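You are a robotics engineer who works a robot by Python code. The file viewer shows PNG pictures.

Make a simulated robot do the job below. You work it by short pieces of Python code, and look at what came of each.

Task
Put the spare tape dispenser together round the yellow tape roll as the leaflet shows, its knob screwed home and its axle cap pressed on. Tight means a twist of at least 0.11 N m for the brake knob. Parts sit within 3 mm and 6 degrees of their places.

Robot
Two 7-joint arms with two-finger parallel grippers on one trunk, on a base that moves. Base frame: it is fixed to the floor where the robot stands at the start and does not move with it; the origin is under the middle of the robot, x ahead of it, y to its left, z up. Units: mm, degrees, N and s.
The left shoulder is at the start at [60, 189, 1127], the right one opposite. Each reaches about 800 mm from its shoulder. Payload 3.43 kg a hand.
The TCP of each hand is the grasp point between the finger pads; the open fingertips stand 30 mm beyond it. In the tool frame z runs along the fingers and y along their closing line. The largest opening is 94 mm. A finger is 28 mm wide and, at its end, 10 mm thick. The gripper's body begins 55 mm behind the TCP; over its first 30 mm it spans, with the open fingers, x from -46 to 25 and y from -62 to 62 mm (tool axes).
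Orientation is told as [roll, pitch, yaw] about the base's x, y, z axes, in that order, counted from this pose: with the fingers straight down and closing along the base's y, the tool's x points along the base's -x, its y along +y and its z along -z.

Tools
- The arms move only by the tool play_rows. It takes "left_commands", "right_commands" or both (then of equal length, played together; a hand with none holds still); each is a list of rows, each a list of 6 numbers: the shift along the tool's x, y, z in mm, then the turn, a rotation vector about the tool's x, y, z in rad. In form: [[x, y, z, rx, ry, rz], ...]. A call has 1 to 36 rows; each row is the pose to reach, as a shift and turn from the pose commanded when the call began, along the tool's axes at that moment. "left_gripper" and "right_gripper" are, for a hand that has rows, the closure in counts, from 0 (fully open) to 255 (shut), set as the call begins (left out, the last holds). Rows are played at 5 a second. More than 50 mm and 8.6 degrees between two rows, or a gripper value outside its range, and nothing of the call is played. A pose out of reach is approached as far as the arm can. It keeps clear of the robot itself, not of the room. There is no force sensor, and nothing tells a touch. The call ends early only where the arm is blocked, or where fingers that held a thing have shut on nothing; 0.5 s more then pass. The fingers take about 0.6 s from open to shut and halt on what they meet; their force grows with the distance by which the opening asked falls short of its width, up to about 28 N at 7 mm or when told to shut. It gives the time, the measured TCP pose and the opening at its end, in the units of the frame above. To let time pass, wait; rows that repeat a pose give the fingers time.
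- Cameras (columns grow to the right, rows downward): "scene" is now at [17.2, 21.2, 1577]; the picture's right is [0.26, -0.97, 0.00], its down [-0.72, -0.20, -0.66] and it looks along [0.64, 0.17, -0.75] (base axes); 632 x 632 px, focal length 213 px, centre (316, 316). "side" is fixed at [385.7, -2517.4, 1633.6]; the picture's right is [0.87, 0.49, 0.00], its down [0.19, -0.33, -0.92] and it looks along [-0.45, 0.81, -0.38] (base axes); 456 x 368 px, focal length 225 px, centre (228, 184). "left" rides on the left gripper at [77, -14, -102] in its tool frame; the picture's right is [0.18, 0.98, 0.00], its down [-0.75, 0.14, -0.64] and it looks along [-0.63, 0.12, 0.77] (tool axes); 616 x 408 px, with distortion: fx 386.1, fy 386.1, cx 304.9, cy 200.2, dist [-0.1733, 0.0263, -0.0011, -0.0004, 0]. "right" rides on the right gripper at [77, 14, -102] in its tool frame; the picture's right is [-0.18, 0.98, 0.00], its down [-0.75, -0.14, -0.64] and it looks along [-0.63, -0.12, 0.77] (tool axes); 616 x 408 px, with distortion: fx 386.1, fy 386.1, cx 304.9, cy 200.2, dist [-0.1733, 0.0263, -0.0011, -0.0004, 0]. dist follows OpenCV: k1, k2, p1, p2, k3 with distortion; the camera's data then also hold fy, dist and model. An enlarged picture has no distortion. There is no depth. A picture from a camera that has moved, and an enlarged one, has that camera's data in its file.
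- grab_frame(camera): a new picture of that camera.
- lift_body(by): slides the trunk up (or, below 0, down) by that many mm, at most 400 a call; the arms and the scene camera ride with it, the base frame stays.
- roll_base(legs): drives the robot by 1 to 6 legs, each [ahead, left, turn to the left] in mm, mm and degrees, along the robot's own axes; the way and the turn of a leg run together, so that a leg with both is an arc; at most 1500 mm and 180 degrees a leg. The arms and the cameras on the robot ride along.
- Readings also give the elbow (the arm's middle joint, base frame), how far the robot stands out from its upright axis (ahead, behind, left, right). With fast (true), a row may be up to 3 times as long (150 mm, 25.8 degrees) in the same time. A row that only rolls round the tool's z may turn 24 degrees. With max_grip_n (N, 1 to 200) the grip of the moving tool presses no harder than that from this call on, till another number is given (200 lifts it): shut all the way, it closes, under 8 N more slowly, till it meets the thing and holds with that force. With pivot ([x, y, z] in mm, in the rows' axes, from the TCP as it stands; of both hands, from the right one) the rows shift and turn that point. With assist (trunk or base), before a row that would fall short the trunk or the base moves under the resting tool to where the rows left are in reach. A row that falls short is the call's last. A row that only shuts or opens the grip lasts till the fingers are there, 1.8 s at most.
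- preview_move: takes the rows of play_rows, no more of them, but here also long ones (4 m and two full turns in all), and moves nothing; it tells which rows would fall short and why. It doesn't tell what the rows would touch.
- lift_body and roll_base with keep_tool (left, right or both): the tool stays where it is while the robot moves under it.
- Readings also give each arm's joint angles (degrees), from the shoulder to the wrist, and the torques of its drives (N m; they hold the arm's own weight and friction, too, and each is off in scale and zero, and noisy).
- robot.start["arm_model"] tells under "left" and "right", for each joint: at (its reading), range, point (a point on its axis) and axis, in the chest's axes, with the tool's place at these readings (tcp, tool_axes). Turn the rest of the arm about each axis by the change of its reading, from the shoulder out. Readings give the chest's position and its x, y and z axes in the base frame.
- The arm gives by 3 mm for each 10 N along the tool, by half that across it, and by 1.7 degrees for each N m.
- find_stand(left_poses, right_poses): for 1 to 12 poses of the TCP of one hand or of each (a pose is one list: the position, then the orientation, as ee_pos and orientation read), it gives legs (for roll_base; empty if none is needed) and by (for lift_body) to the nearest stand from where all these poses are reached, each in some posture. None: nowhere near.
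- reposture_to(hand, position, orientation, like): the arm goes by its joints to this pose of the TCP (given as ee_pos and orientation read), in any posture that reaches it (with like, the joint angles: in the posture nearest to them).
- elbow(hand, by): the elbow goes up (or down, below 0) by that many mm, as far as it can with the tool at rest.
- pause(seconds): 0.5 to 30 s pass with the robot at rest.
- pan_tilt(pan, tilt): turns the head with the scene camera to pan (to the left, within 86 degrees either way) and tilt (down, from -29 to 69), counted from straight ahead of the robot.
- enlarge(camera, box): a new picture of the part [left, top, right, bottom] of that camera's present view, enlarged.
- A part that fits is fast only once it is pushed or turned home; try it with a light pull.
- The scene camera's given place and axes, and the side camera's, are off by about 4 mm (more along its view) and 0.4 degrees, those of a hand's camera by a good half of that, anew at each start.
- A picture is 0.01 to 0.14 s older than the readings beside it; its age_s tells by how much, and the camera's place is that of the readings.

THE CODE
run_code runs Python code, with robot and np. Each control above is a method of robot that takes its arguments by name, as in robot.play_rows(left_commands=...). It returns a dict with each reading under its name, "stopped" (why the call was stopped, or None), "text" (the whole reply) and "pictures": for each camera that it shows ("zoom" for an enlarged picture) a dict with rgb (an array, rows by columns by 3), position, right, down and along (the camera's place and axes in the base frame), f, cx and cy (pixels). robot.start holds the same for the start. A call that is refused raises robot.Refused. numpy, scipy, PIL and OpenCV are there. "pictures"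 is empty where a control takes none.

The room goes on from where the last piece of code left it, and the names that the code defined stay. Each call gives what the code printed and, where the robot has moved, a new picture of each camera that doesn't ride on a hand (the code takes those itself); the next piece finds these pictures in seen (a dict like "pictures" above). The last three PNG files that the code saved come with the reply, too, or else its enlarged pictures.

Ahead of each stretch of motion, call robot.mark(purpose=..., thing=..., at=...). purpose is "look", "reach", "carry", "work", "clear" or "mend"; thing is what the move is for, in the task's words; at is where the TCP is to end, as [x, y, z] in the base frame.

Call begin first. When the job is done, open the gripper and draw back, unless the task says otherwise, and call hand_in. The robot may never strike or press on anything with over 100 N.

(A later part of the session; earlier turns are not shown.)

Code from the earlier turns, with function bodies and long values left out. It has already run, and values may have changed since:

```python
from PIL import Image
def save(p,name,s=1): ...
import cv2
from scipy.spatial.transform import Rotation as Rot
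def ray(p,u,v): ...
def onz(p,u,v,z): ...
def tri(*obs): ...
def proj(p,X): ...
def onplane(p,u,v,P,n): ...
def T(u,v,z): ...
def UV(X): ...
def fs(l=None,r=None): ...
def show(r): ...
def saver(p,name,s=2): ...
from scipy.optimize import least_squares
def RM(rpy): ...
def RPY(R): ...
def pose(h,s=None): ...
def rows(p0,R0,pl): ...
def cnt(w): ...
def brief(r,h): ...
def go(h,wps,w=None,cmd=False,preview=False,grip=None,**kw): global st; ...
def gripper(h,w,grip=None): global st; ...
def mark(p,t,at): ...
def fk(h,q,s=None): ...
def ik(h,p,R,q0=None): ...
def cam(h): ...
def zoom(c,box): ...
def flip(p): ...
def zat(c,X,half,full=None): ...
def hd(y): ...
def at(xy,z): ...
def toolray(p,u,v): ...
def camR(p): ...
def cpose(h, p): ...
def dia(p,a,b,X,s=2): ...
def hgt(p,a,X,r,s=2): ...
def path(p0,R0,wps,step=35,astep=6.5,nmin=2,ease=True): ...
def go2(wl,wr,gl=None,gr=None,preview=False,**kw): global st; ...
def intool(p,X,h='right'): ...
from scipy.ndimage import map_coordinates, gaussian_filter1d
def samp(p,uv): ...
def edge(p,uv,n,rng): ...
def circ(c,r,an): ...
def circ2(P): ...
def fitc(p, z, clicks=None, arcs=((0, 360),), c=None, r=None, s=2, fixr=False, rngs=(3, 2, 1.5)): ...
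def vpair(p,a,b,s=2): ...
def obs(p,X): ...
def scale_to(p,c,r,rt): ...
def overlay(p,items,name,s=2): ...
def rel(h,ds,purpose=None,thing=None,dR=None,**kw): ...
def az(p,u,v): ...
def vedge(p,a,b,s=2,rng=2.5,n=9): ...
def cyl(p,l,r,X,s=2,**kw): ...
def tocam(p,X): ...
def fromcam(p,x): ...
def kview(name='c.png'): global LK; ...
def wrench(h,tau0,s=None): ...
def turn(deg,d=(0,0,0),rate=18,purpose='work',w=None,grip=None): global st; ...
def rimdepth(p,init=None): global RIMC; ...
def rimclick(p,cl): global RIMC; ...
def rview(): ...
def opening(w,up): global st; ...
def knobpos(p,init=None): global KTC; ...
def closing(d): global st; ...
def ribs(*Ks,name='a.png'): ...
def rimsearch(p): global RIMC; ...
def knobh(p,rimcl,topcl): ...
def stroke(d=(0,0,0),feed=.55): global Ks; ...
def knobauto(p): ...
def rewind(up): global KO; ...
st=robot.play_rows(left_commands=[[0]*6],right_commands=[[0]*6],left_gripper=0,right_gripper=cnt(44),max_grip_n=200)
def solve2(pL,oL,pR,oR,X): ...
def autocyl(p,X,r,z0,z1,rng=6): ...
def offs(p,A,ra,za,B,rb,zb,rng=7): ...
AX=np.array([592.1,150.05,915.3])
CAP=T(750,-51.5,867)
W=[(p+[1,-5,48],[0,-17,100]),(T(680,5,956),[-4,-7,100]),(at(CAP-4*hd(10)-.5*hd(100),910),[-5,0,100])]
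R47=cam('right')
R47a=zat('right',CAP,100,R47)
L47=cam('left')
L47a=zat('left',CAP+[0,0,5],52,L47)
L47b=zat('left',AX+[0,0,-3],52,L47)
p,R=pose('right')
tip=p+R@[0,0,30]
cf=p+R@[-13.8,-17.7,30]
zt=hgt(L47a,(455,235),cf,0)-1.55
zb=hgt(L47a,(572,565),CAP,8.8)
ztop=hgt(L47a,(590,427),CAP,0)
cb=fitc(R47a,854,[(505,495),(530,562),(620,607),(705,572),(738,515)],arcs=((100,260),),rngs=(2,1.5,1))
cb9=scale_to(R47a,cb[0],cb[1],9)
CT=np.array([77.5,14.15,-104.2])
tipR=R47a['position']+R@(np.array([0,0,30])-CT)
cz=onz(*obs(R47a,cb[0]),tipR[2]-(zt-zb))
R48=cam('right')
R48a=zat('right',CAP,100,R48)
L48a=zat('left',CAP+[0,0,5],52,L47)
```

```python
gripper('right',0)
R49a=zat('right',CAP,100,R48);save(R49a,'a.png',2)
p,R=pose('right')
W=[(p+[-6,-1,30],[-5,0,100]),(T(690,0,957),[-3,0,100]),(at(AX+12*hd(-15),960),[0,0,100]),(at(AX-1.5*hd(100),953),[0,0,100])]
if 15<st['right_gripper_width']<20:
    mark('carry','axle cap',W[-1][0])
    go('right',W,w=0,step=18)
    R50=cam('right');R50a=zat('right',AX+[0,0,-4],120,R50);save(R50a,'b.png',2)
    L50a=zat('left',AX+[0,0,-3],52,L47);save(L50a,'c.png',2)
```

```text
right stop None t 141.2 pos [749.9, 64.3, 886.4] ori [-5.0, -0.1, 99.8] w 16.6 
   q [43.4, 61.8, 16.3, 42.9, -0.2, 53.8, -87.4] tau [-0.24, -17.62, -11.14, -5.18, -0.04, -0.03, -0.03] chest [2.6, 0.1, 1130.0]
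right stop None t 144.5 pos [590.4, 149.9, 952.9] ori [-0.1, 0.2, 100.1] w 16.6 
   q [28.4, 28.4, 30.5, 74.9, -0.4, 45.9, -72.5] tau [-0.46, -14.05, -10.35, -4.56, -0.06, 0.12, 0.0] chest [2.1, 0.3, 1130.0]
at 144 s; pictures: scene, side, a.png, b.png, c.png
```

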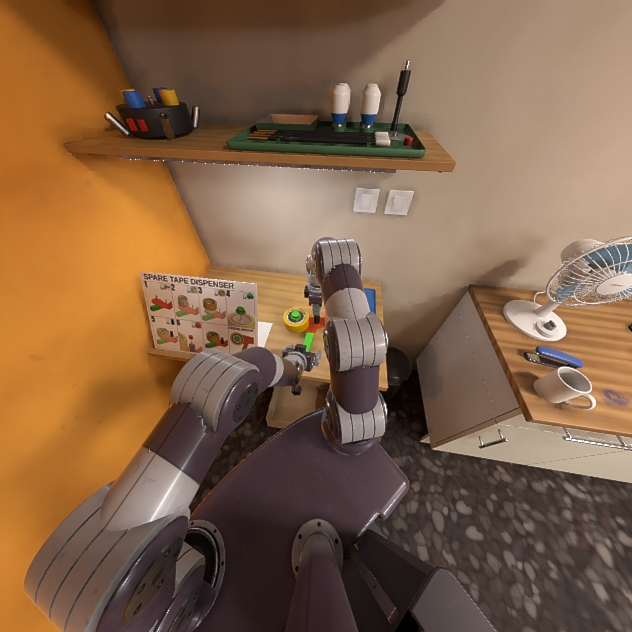

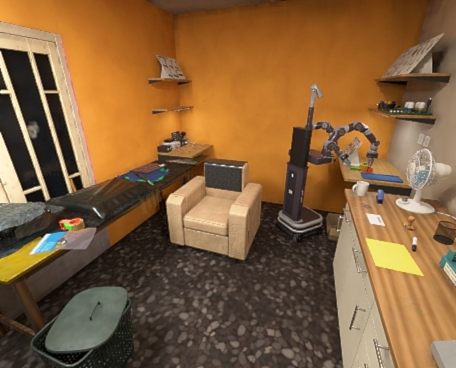

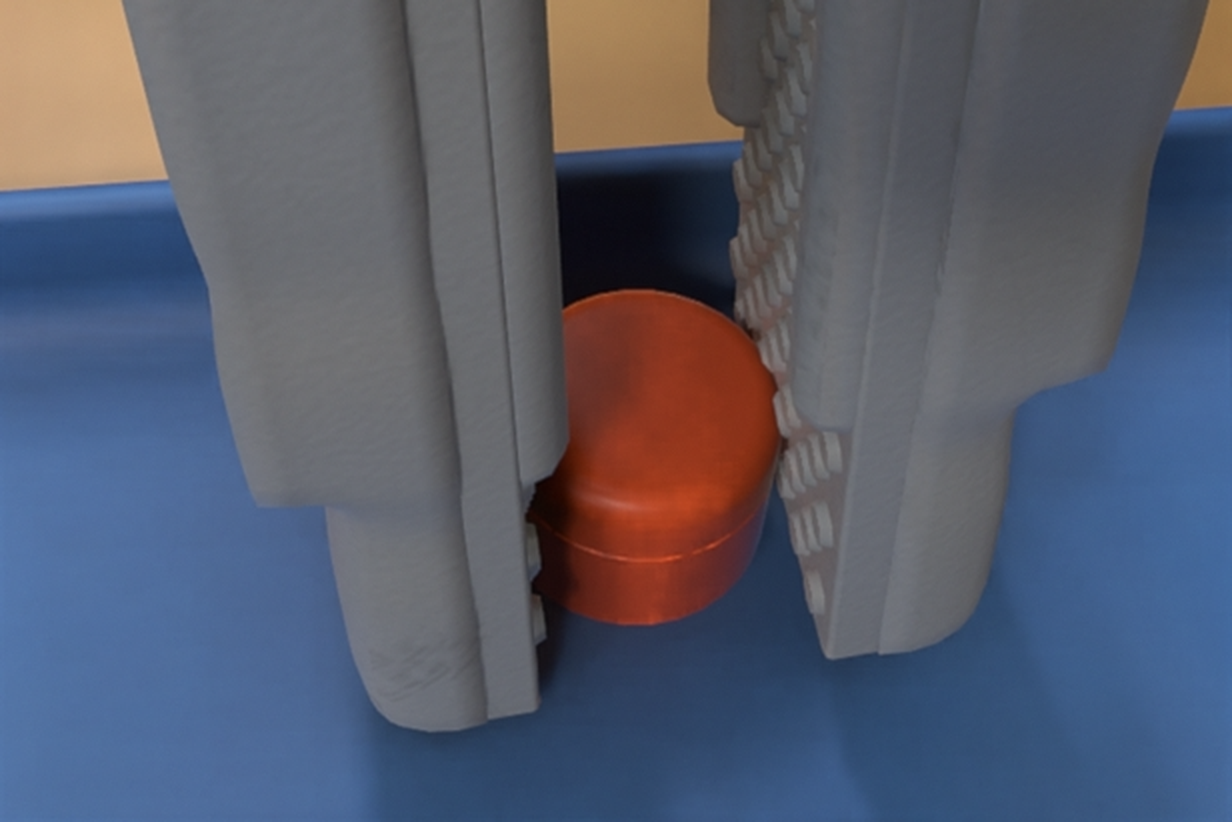

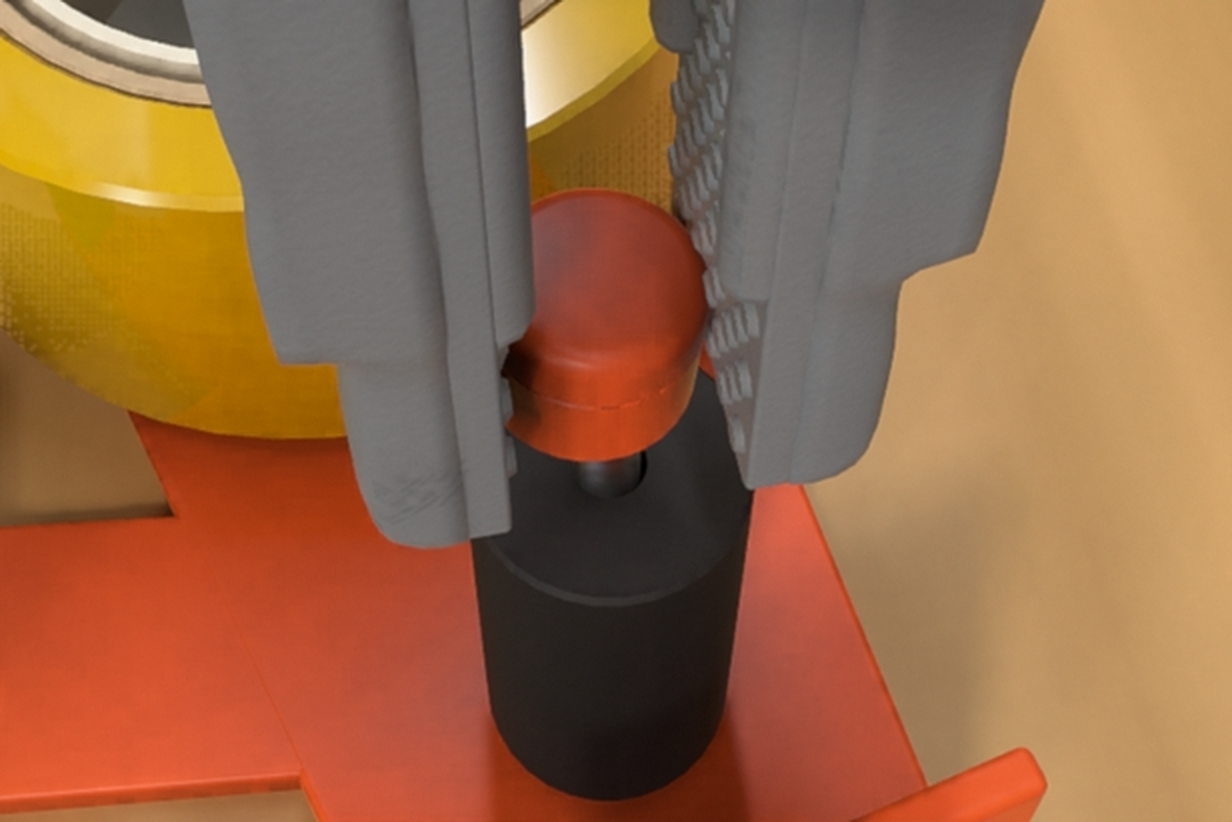

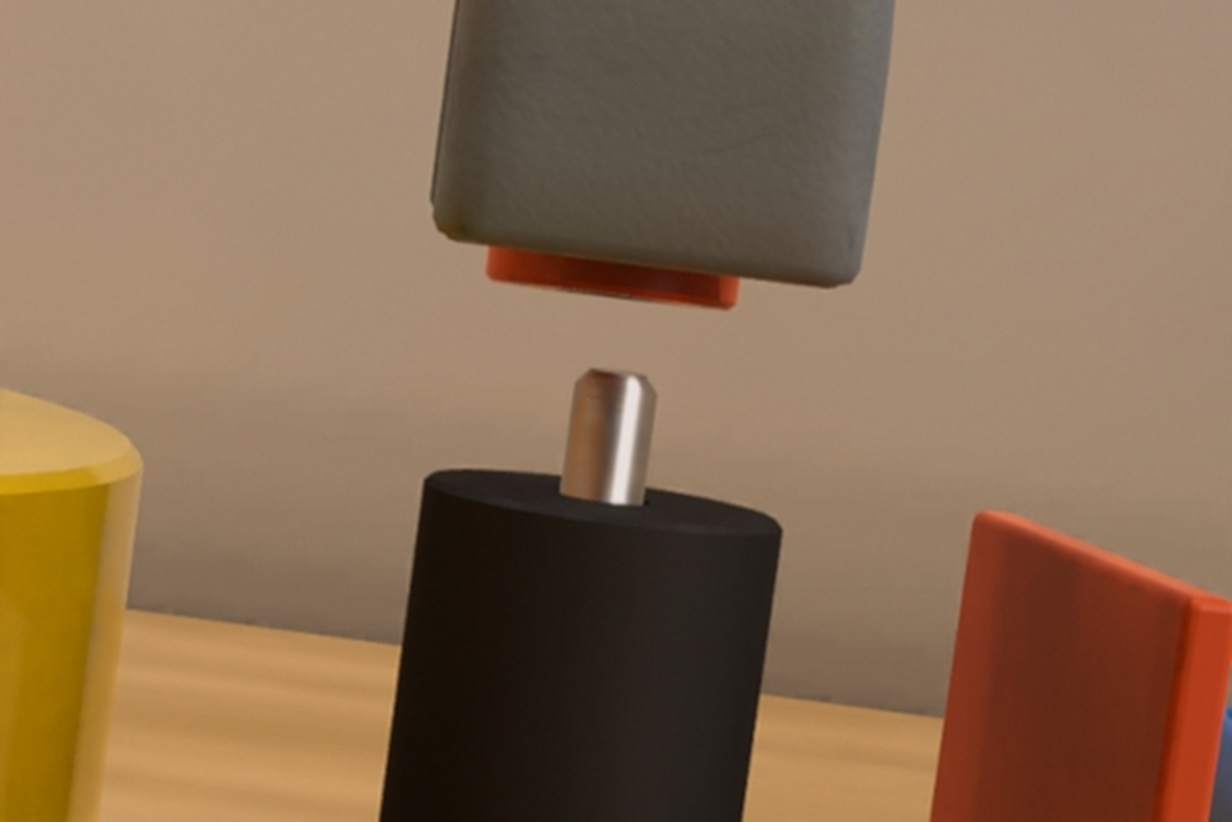

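```python
def capfit(p,top,bot,zb,arcT,arcB):
    b=fitc(p,zb,bot,arcs=arcB,rngs=(2,1.5,1));b=fitc(p,zb,c=b[0],r=8.8,fixr=True,arcs=arcB,rngs=(6,3,1.5,1))
    t=fitc(p,zb+11.8,top,arcs=arcT,rngs=(2,1.5,1))
    d=(b[0]-p['position'])[:2];d/=np.linalg.norm(d);n=np.array([-d[1],d[0]])
    print(b,t,'lean left',np.degrees(((t[0]-b[0])[:2]@n)/11.5));return b,t
capfit(R48a,[(560,325),(650,292),(750,330),(795,420)],[(530,572),(645,627),(745,587)],853.5,((-50,25),),((130,250),))
b,t=capfit(R50a,[(540,200),(592,188),(670,215),(705,280)],[(520,440),(592,462),(675,425)],921,((-50,25),),((130,250),))
overlay(R50a,[b,t],'a.png')
ax=cyl(R50a,((578,463),(579,472)),((640,457),(640,470)),AX);ro=cyl(R50a,((473,550),(487,690)),((750,505),(729,690)),AX);print(ax,ro)
d=(AX-R50a['position'])[:2];d/=np.linalg.norm(d);nR=np.array([-d[1],d[0]]);print('cap bottom left by',(b[0]-AX)[:2]@nR)
a=cyl(L50a,((489,252),(487,270)),((739,281),(737,299)),AX);bb=cyl(L50a,((573,395),(562,480)),((657,402),(646,485)),AX);print(a,bb,'bottom',hgt(L50a,(610,298),AX,8.6),hgt(L50a,(490,279),AX,0),hgt(L50a,(732,309),AX,0))
R50b=zat('right',AX+[0,0,7],60,R50);save(R50b,'b.png',2)
```

```text
(array([751.401,  67.093, 853.5  ]), 8.8, 0.1) (array([751.494,  67.885, 865.3  ]), 8.572, 0.1) lean left 0.13858778825957352
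(array([590.101, 147.767, 921.   ]), 8.8, 0.18) (array([590.038, 146.648, 932.8  ]), 9.609, 0.29) lean left 0.3209029134084351
(np.float64(0.18), np.float64(5.41)) (np.float64(0.24), np.float64(26.27))
cap bottom left by 1.9435077143687955
(np.float64(1.13), np.float64(18.03)) (np.float64(-0.27), np.float64(5.99)) bottom 920.6806578633946 920.3877802529456 920.6103817813472
at 144 s; pictures: a.png, b.png
```

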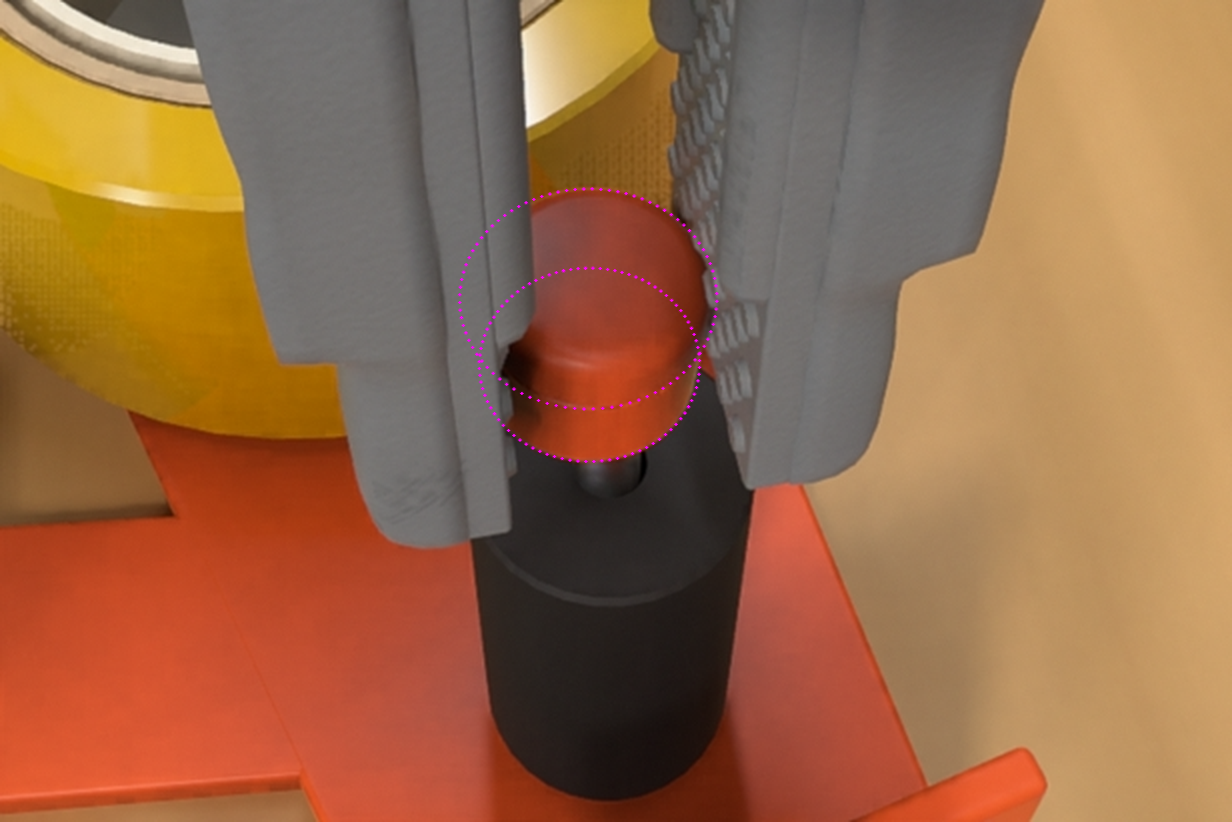

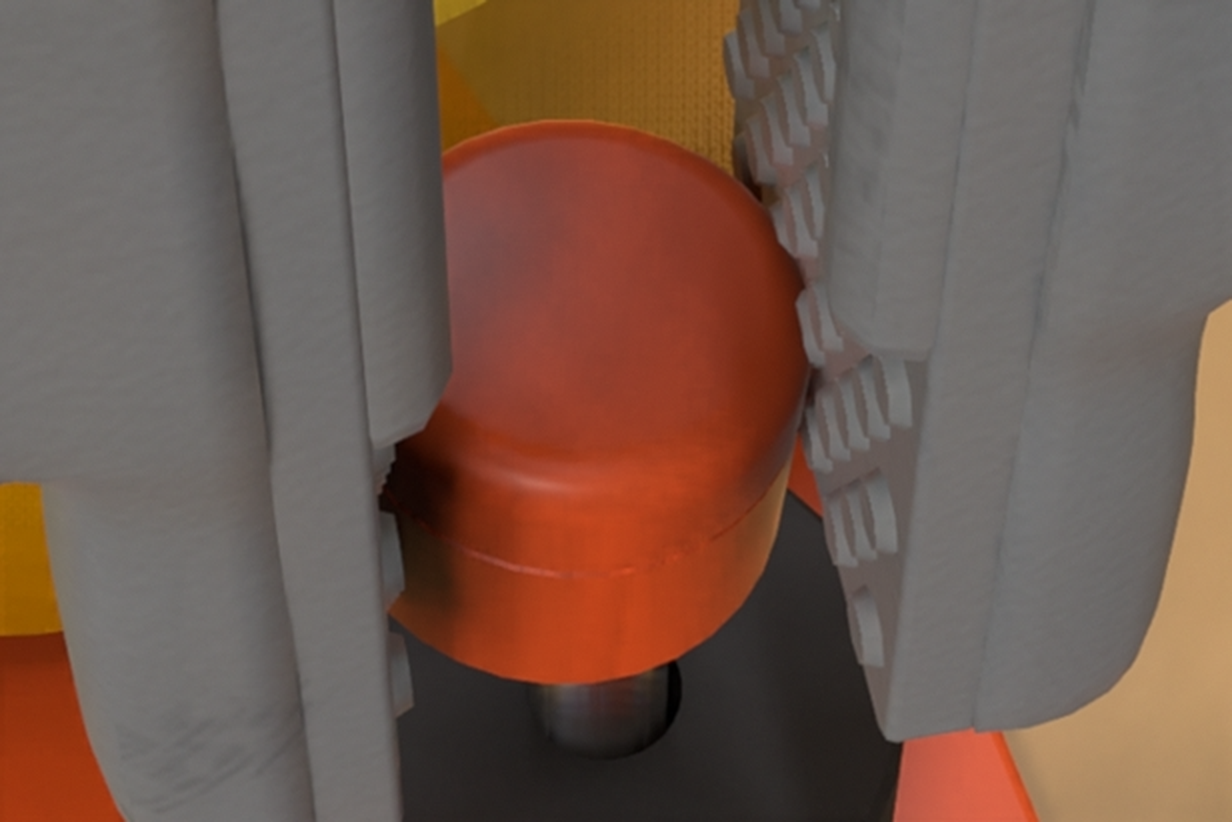

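```python
def lean(p,a,b,s=2):
    a=np.array(a,float)/s;b=np.array(b,float)/s;t=(b-a)/np.linalg.norm(b-a);nn=np.array([-t[1],t[0]])
    E=np.array([edge(p,a+(b-a)*k,nn,2.5)[0] for k in np.linspace(0,1,25)]);c=np.polyfit(E[:,1],E[:,0],1)
    d1=ray(p,np.polyval(c,a[1]),a[1])[1];d2=ray(p,np.polyval(c,b[1]),b[1])[1];n=np.cross(d1,d2);n/=np.linalg.norm(n)
    if n@p['right']<0:n=-n
    return round(np.degrees(np.arcsin(-n[2])),2),round(np.std(np.polyval(c,E[:,1])-E[:,0]),2)
print('upright',lean(R48a,(788,470),(772,530)),'closed',lean(R49a,(776,470),(760,530)),'now',lean(R50b,(800,430),(777,520)),'roller',lean(R50a,(750,505),(729,690)))
b=fitc(R50b,921,[(420,630),(580,683),(740,605)],arcs=((130,250),),rngs=(3,2,1));t=fitc(R50b,932.8,[(445,153),(570,119),(730,172)],arcs=((-42,28),),rngs=(3,2,1));print(b,t,np.degrees((t[0]-b[0])[:2]@nR/11.5),(b[0]-AX)[:2]@nR)
print(cyl(R50b,((531,688),(533,705)),((667,668),(668,700)),AX))
```

```text
upright (np.float64(-3.03), np.float64(0.62)) closed (np.float64(1.97), np.float64(0.68)) now (np.float64(4.12), np.float64(0.75)) roller (np.float64(-0.11), np.float64(0.06))
(array([590.132, 147.49 , 921.   ]), 8.555, 0.3) (array([590.234, 148.302, 932.8  ]), 8.069, 0.22) -0.41458250942069125 1.9064952469184338
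(np.float64(0.34), np.float64(5.7))
at 144 s; pictures: none, as the robot has not moved
```

```python
from scipy.spatial import ConvexHull
def capsil(p,c,rv,rr=2.5,h=13.6):
    prof=[(8.6,0),(9,.4)]+[(9-rr+rr*np.cos(a),h-rr+rr*np.sin(a)) for a in np.linspace(0,np.pi/2,10)]
    P=np.vstack([circ([0,0,z],r,np.arange(0,360,4.)) for r,z in prof]);uv=proj(p,Rot.from_rotvec(np.radians(rv)).apply(P)+c);return uv,ConvexHull(uv)
def outline(p,cen,angs,chan):
    E=[]
    for a in np.concatenate([np.arange(x,y,1.5) for x,y in angs]):
        n=np.array([np.sin(np.radians(a)),-np.cos(np.radians(a))]);t=np.arange(cen[2]*.75,cen[2]*1.25,.1)/2;uv=np.array(cen[:2])/2+t[:,None]*n;S=samp(p,uv);g=chan(S)
        E.append(uv[np.argmin(gaussian_filter1d(g,12,order=1))])
    return np.array(E)
def capfit2(p,E,c0,free,rr=2.5,h=13.6,name=None):
    f=hd(100)
    def m(x): return capsil(p,x[:3],f*x[3],rr,h) if free=='lean' else capsil(p,x[:3],f*0,x[3],x[4])
    def res(x):
        uv,H=m(x);return (E@H.equations[:,:2].T+H.equations[:,2]).max(1)
    x0=np.r_[c0,0] if free=='lean' else np.r_[c0,rr,h]
    o=least_squares(lambda x:np.r_[res(x),(x[2]-c0[2])*1],x0,loss='soft_l1',f_scale=.5,diff_step=None,x_scale=1.)
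    if name:
        im=cv2.resize(p['rgb'],None,fx=2,fy=2,interpolation=cv2.INTER_CUBIC);uv,H=m(o.x);cv2.polylines(im,[np.int32(uv[H.vertices]*2)],True,(0,255,255),1)
        for e in E:cv2.circle(im,tuple(np.int32(e*2)),1,(255,255,255),-1)
        Image.fromarray(im).save(name)
    print(o.x,np.median(np.abs(o.fun)));return o.x
ch=lambda S:(S[:,0]-S[:,1])
E48=outline(R48a,(652,460,155),((0,360),),ch);x=capfit2(R48a,E48,[751.4,67,853.5],'shape');rr,hh=x[3:]
capfit2(R48a,E48,x[:3],'lean',rr,hh)
capfit2(R48a,outline(R48a,(652,460,155),((-24,36),(95,212)),ch),x[:3],'lean',rr,hh)
capfit2(R49a,outline(R49a,(642,457,155),((-24,36),(95,212)),ch),fromcam(R49a,tocam(R48a,x[:3])),'lean',rr,hh,'a.png')
x5=capfit2(R50b,outline(R50b,(578,400,260),((-24,30),(105,212)),ch),fromcam(R50b,tocam(R48a,x[:3])),'lean',rr,hh,'b.png');print((x5[:3]-AX)[:2]@nR)
```

```text
[751.646  69.259 849.469   1.3    14.23 ] 0.17532749564117012
[751.637  69.272 849.448   0.079] 0.18136218238839774
[751.505  69.248 849.462   0.769] 0.2746955514723197
[750.602  68.657 850.937   0.425] 0.3165425600107028
[590.065 151.64  913.312   1.799] 0.21642768304383253
2.0729414121847176
at 144 s; pictures: a.png, b.png
```

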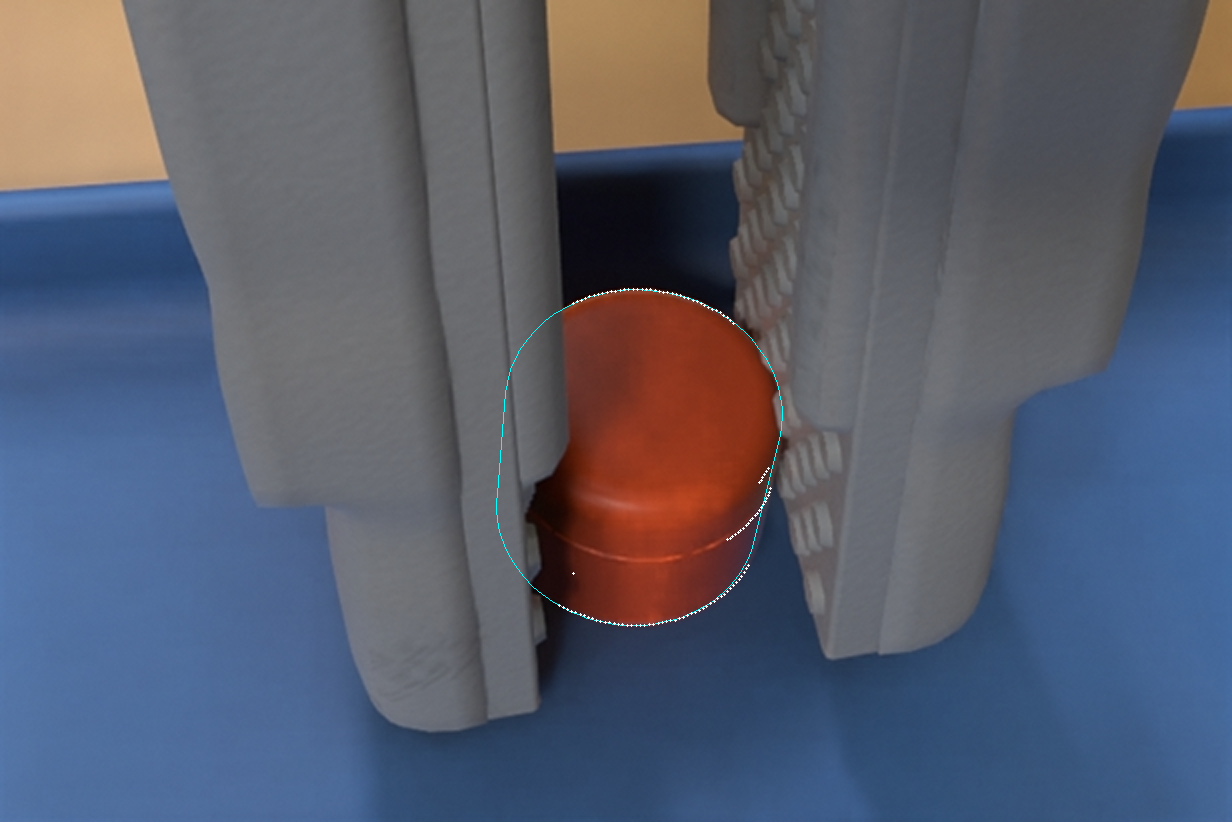

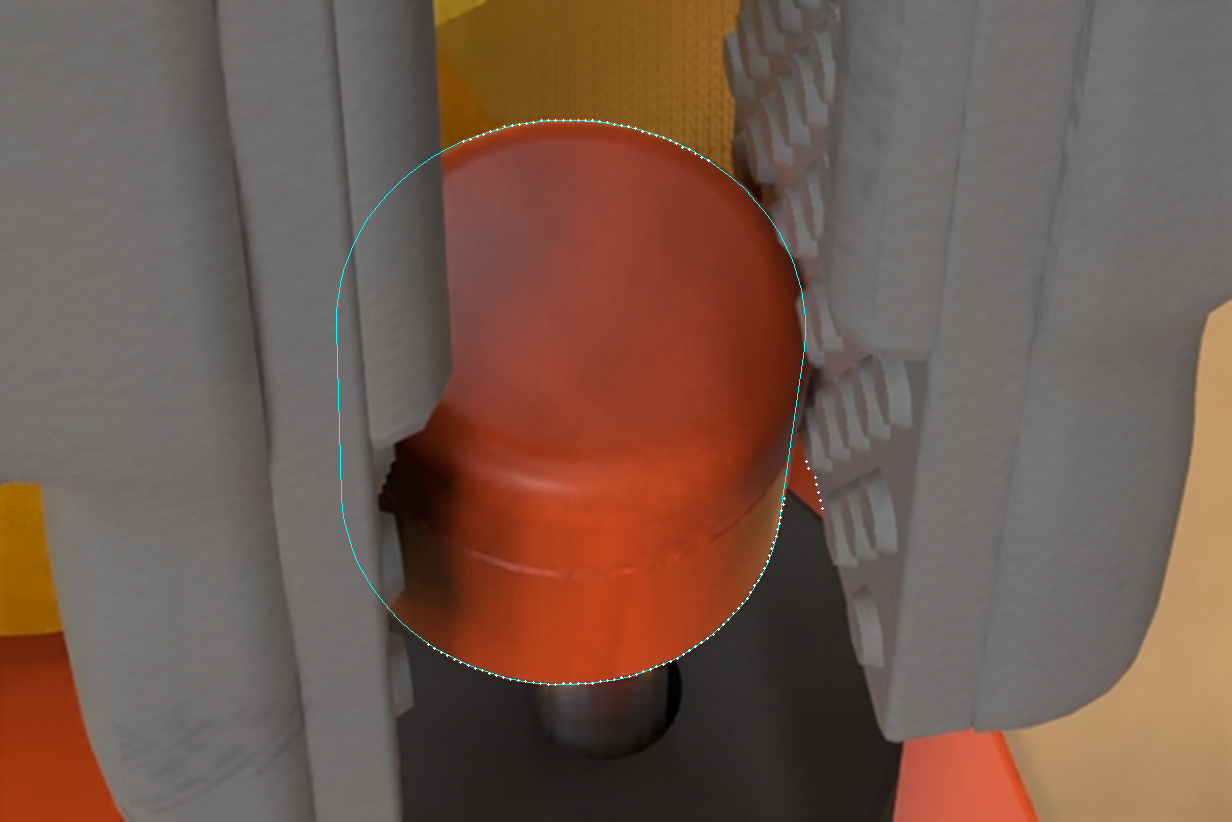

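```python
p,R=pose('right');g=p+[0,-1.55,-3.4]
mark('carry','axle cap',g)
go('right',[(g,[-3,0,100])],step=2)
def cviews():
    global RC,LC
    RC=zat('right',AX+[0,0,2],80,R50);save(RC,'b.png',2);LC=zat('left',AX+[0,0,-3],52,L47);save(LC,'c.png',2)
cviews();TAU0=st['right_joint torques']
```

```text
right stop None t 145.7 pos [590.6, 147.3, 947.6] ori [-2.8, -0.2, 100.2] w 16.6 
   q [28.5, 26.6, 32.2, 76.9, -1.0, 41.4, -72.2] tau [-0.02, -13.77, -10.06, -4.3, -0.03, -0.04, -0.08] chest [2.1, 0.4, 1130.0]
at 146 s; pictures: scene, side, b.png, c.png
```

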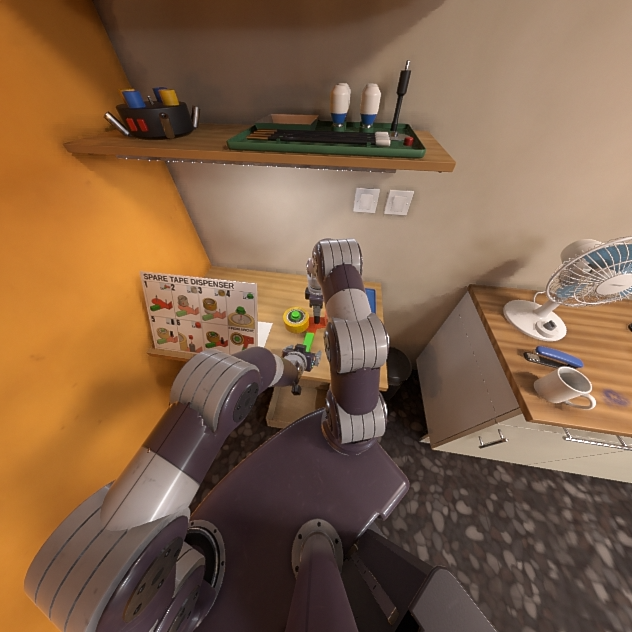

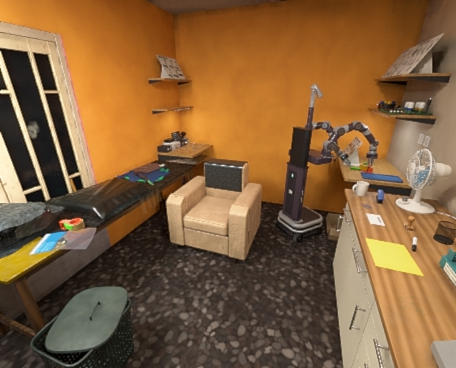

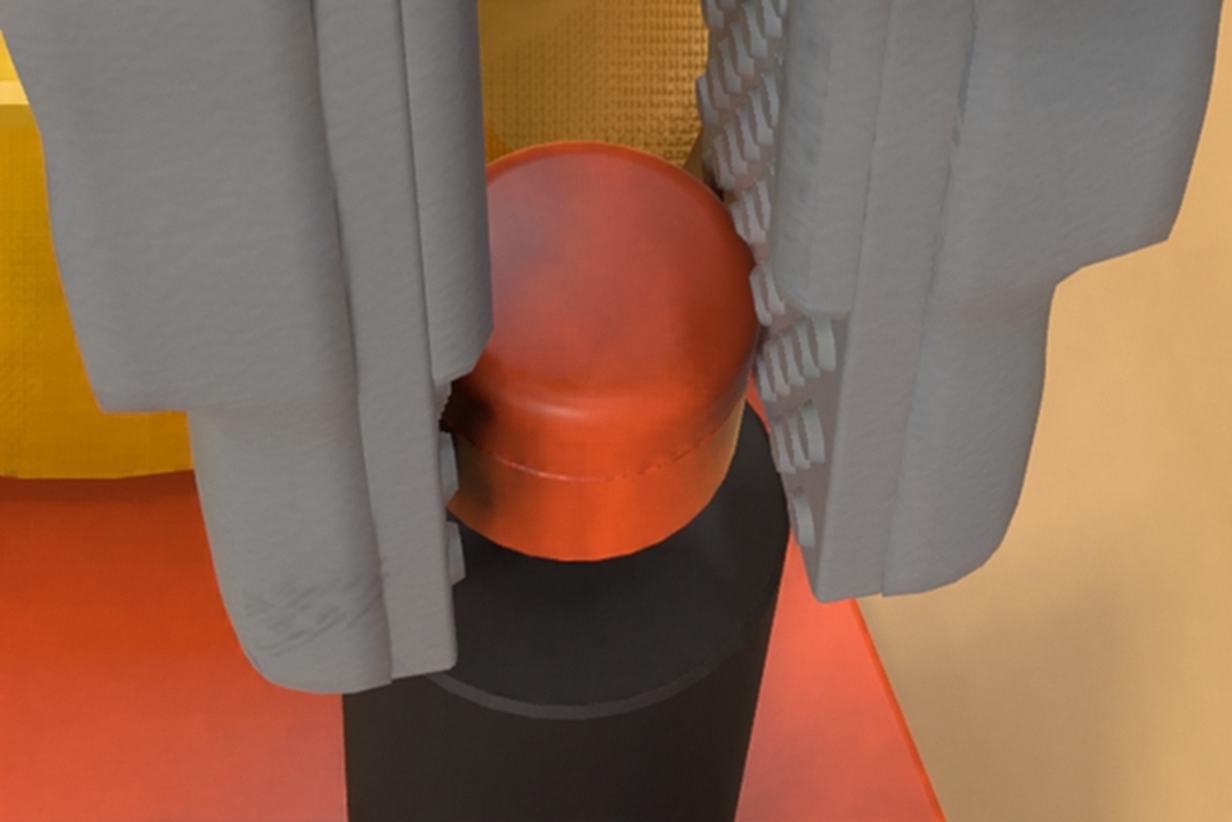

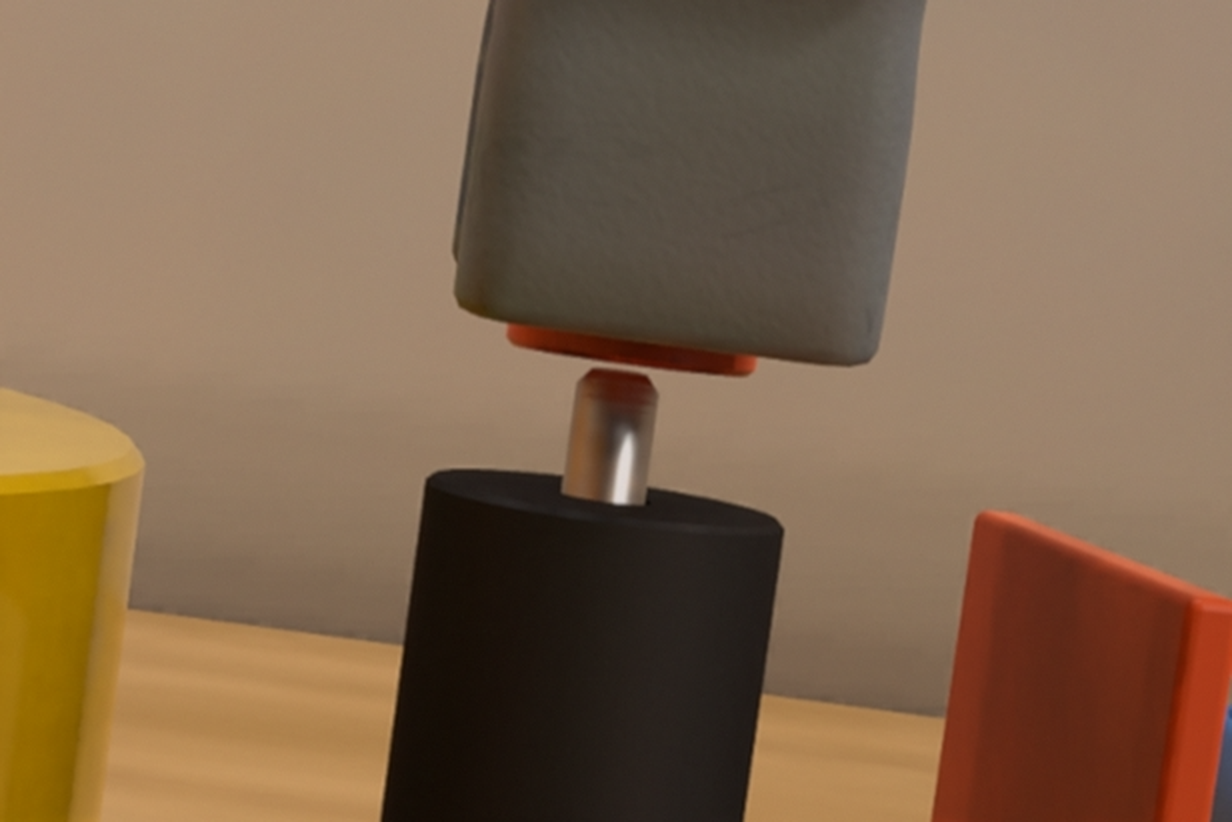

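```python
ro=cyl(RC,((342,705),(346,815)),((779,590),(737,810)),AX)
x6=capfit2(RC,outline(RC,(583,351,195),((-24,30),(112,212)),ch),fromcam(RC,tocam(R50b,x5[:3])),'lean',rr,hh)
d=(AX-RC['position'])[:2];d/=np.linalg.norm(d);nR=np.array([-d[1],d[0]]);oc=(x6[:3]-AX)[:2]@nR
a=cyl(LC,((507,327),(506,338)),((757,359),(756,368)),AX);bb=cyl(LC,((574,395),(563,480)),((658,402),(647,485)),AX)
off=solve2(LC,bb[0]-a[0],RC,ro[0]+.15-oc,AX);print(ro,oc,a,bb,off,hgt(LC,(630,366),AX,8.6))
```

```text
[591.329 149.87  910.686  -1.014] 0.1204917041642517
(np.float64(1.02), np.float64(26.3)) 0.75346614541053 (np.float64(-0.82), np.float64(17.92)) (np.float64(-0.28), np.float64(5.96)) [-0.377  0.497] 916.1556200129969
at 146 s; pictures: none, as the robot has not moved
```

```python
rel('right',[[-.4,.5,-.7],[-.4,.5,-7]],'work','axle cap',step=1.8)
print('force',wrench('right',TAU0));cviews()
```

```text
right stop None t 147.1 pos [591.6, 147.6, 941.2] ori [-2.7, -0.2, 100.2] w 16.6 
   q [28.3, 27.3, 32.5, 76.7, -1.0, 40.8, -72.0] tau [-0.51, -13.55, -10.4, -4.6, -0.03, -0.07, -0.02] chest [2.0, 0.7, 1128.7]
force [0.122 0.382 0.395]
at 147 s; pictures: scene, side, b.png, c.png
```

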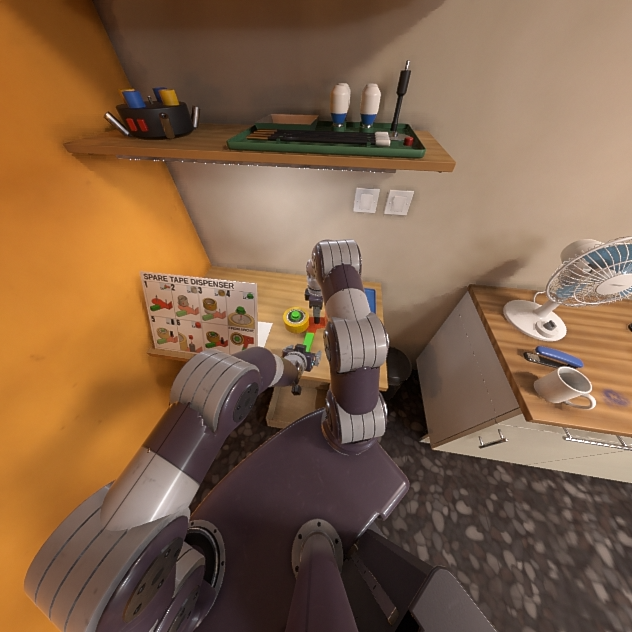

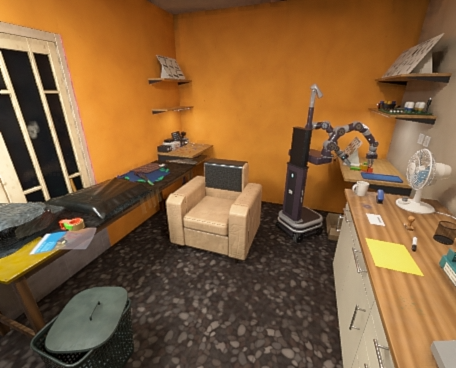

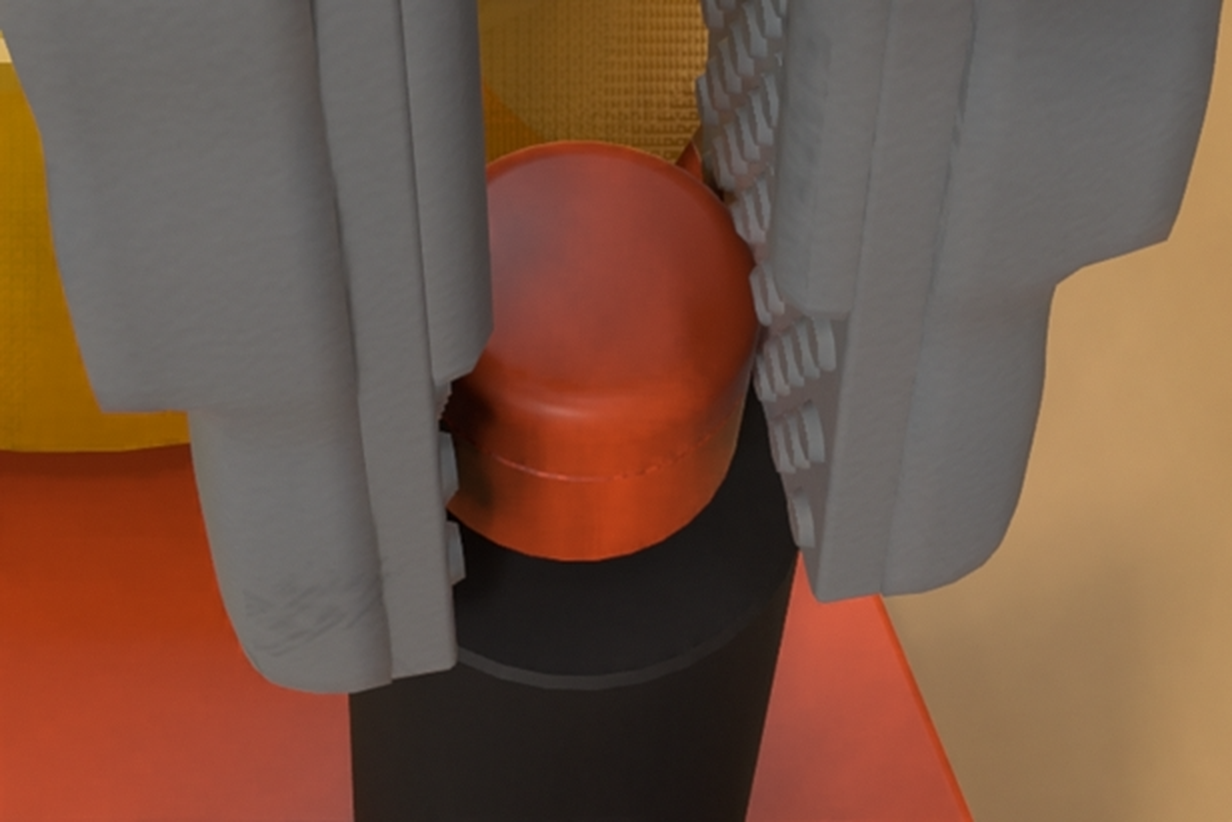

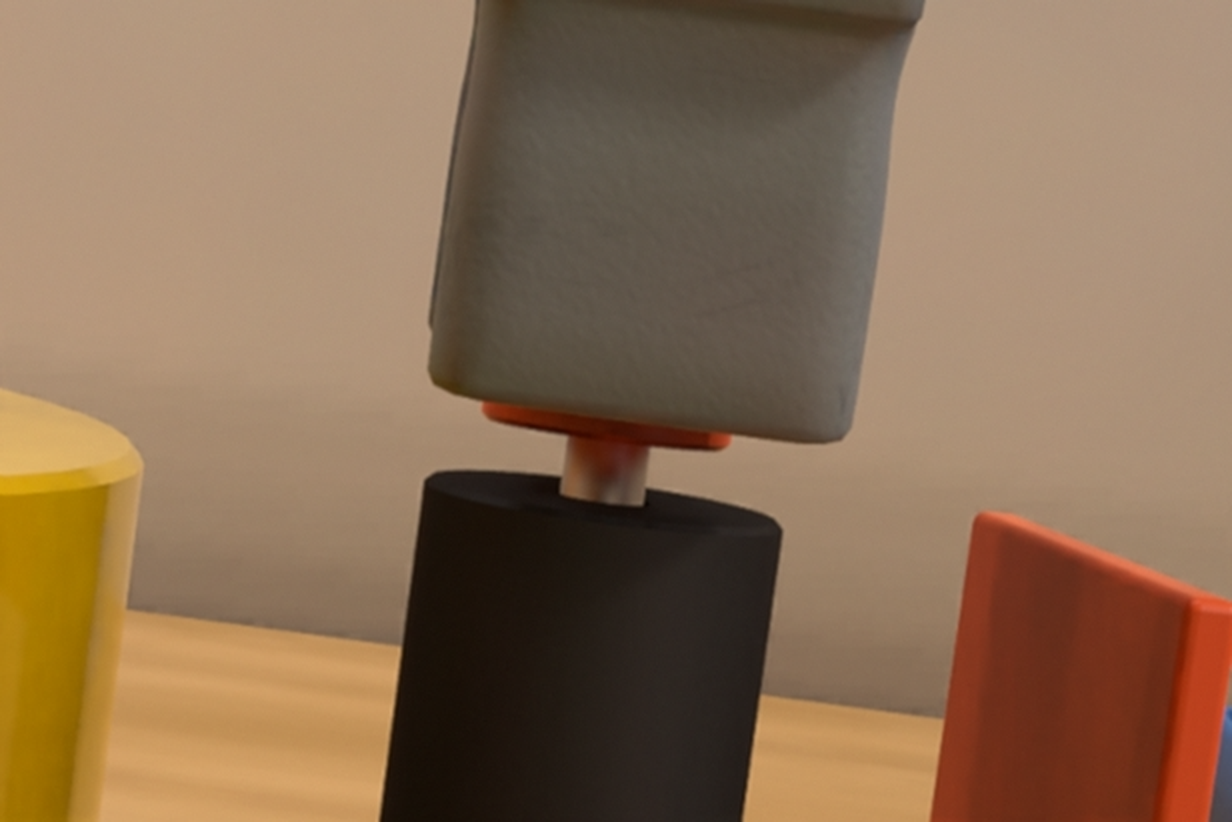

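```python
rel('right',[[0,0,-12]],'work','axle cap',step=2.2)
print('force',wrench('right',TAU0));cviews()
```

```text
right stop None t 148.8 pos [590.2, 147.0, 939.2] ori [-2.9, -0.3, 100.3] w 16.5 
   q [28.5, 28.1, 32.6, 76.2, -1.0, 40.2, -72.1] tau [-1.34, -5.96, -4.97, -1.99, 0.26, -0.61, -0.06] chest [0.4, -0.5, 1129.7]
force [  2.198   3.462 -17.426]
at 149 s; pictures: scene, side, b.png, c.png
```

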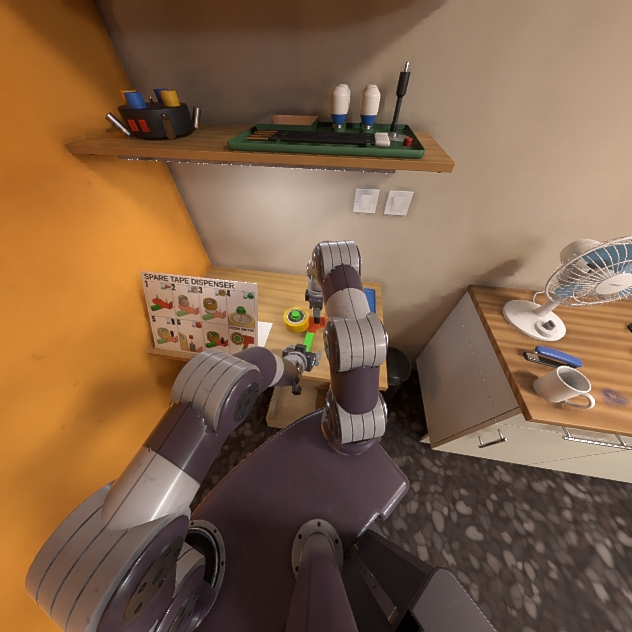

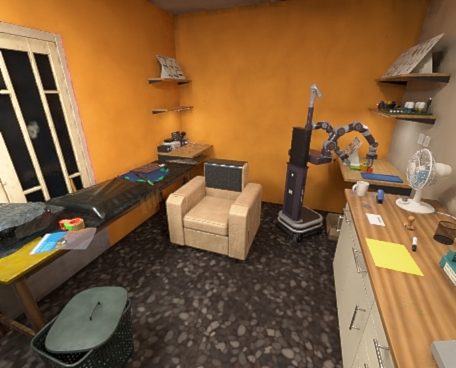

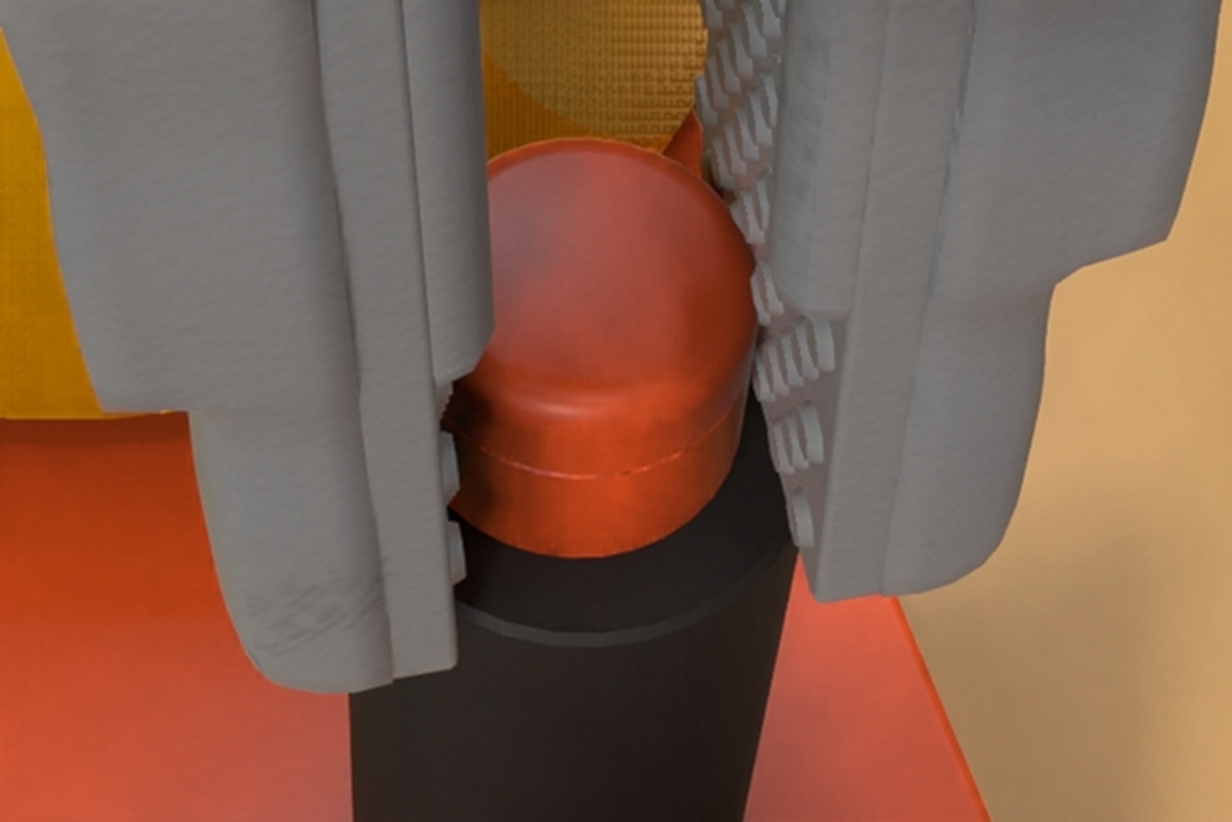

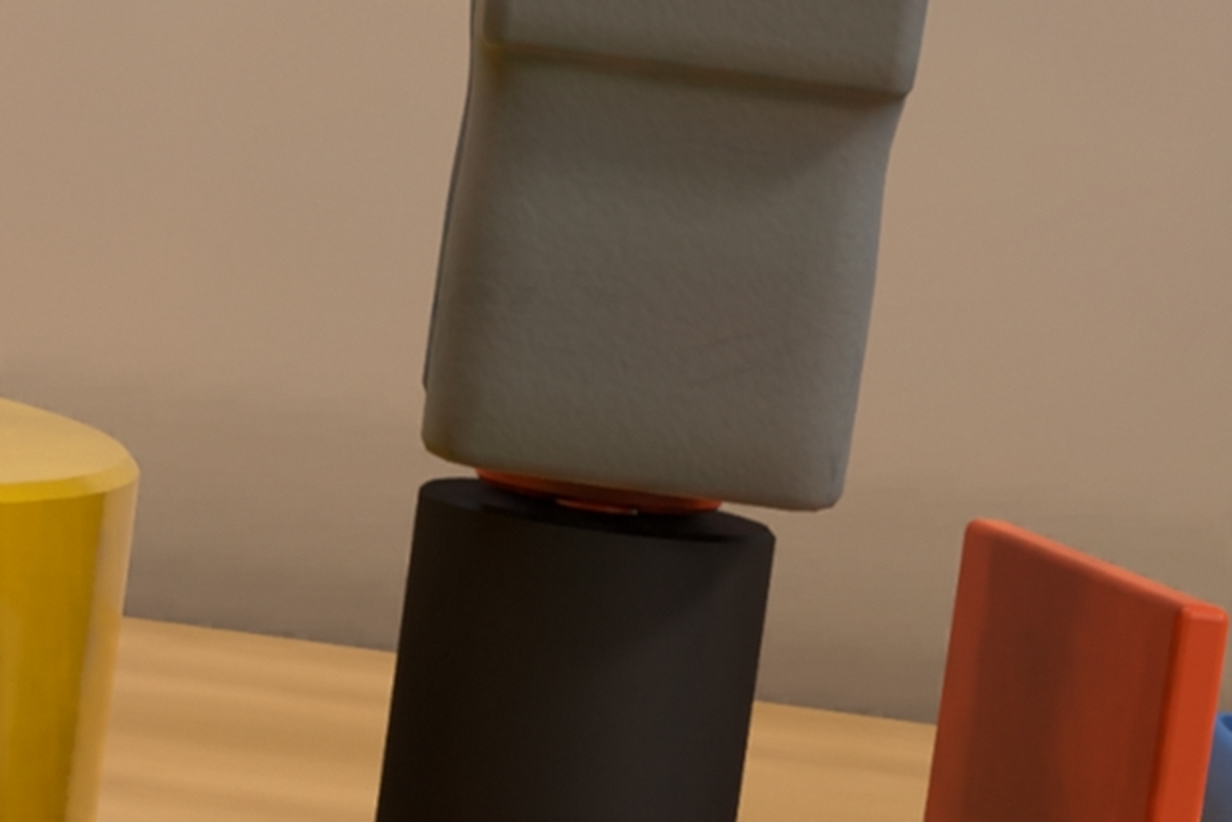

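```python
print(pose('right'))
print(wrench('right',TAU0))
cviews()
```

```text
(array([590.2, 147. , 939.2]), array([[ 0.179, -0.983,  0.049],
       [-0.984, -0.178,  0.014],
       [-0.005, -0.051, -0.999]]))
[  2.198   3.462 -17.426]
at 149 s; pictures: b.png, c.png
```

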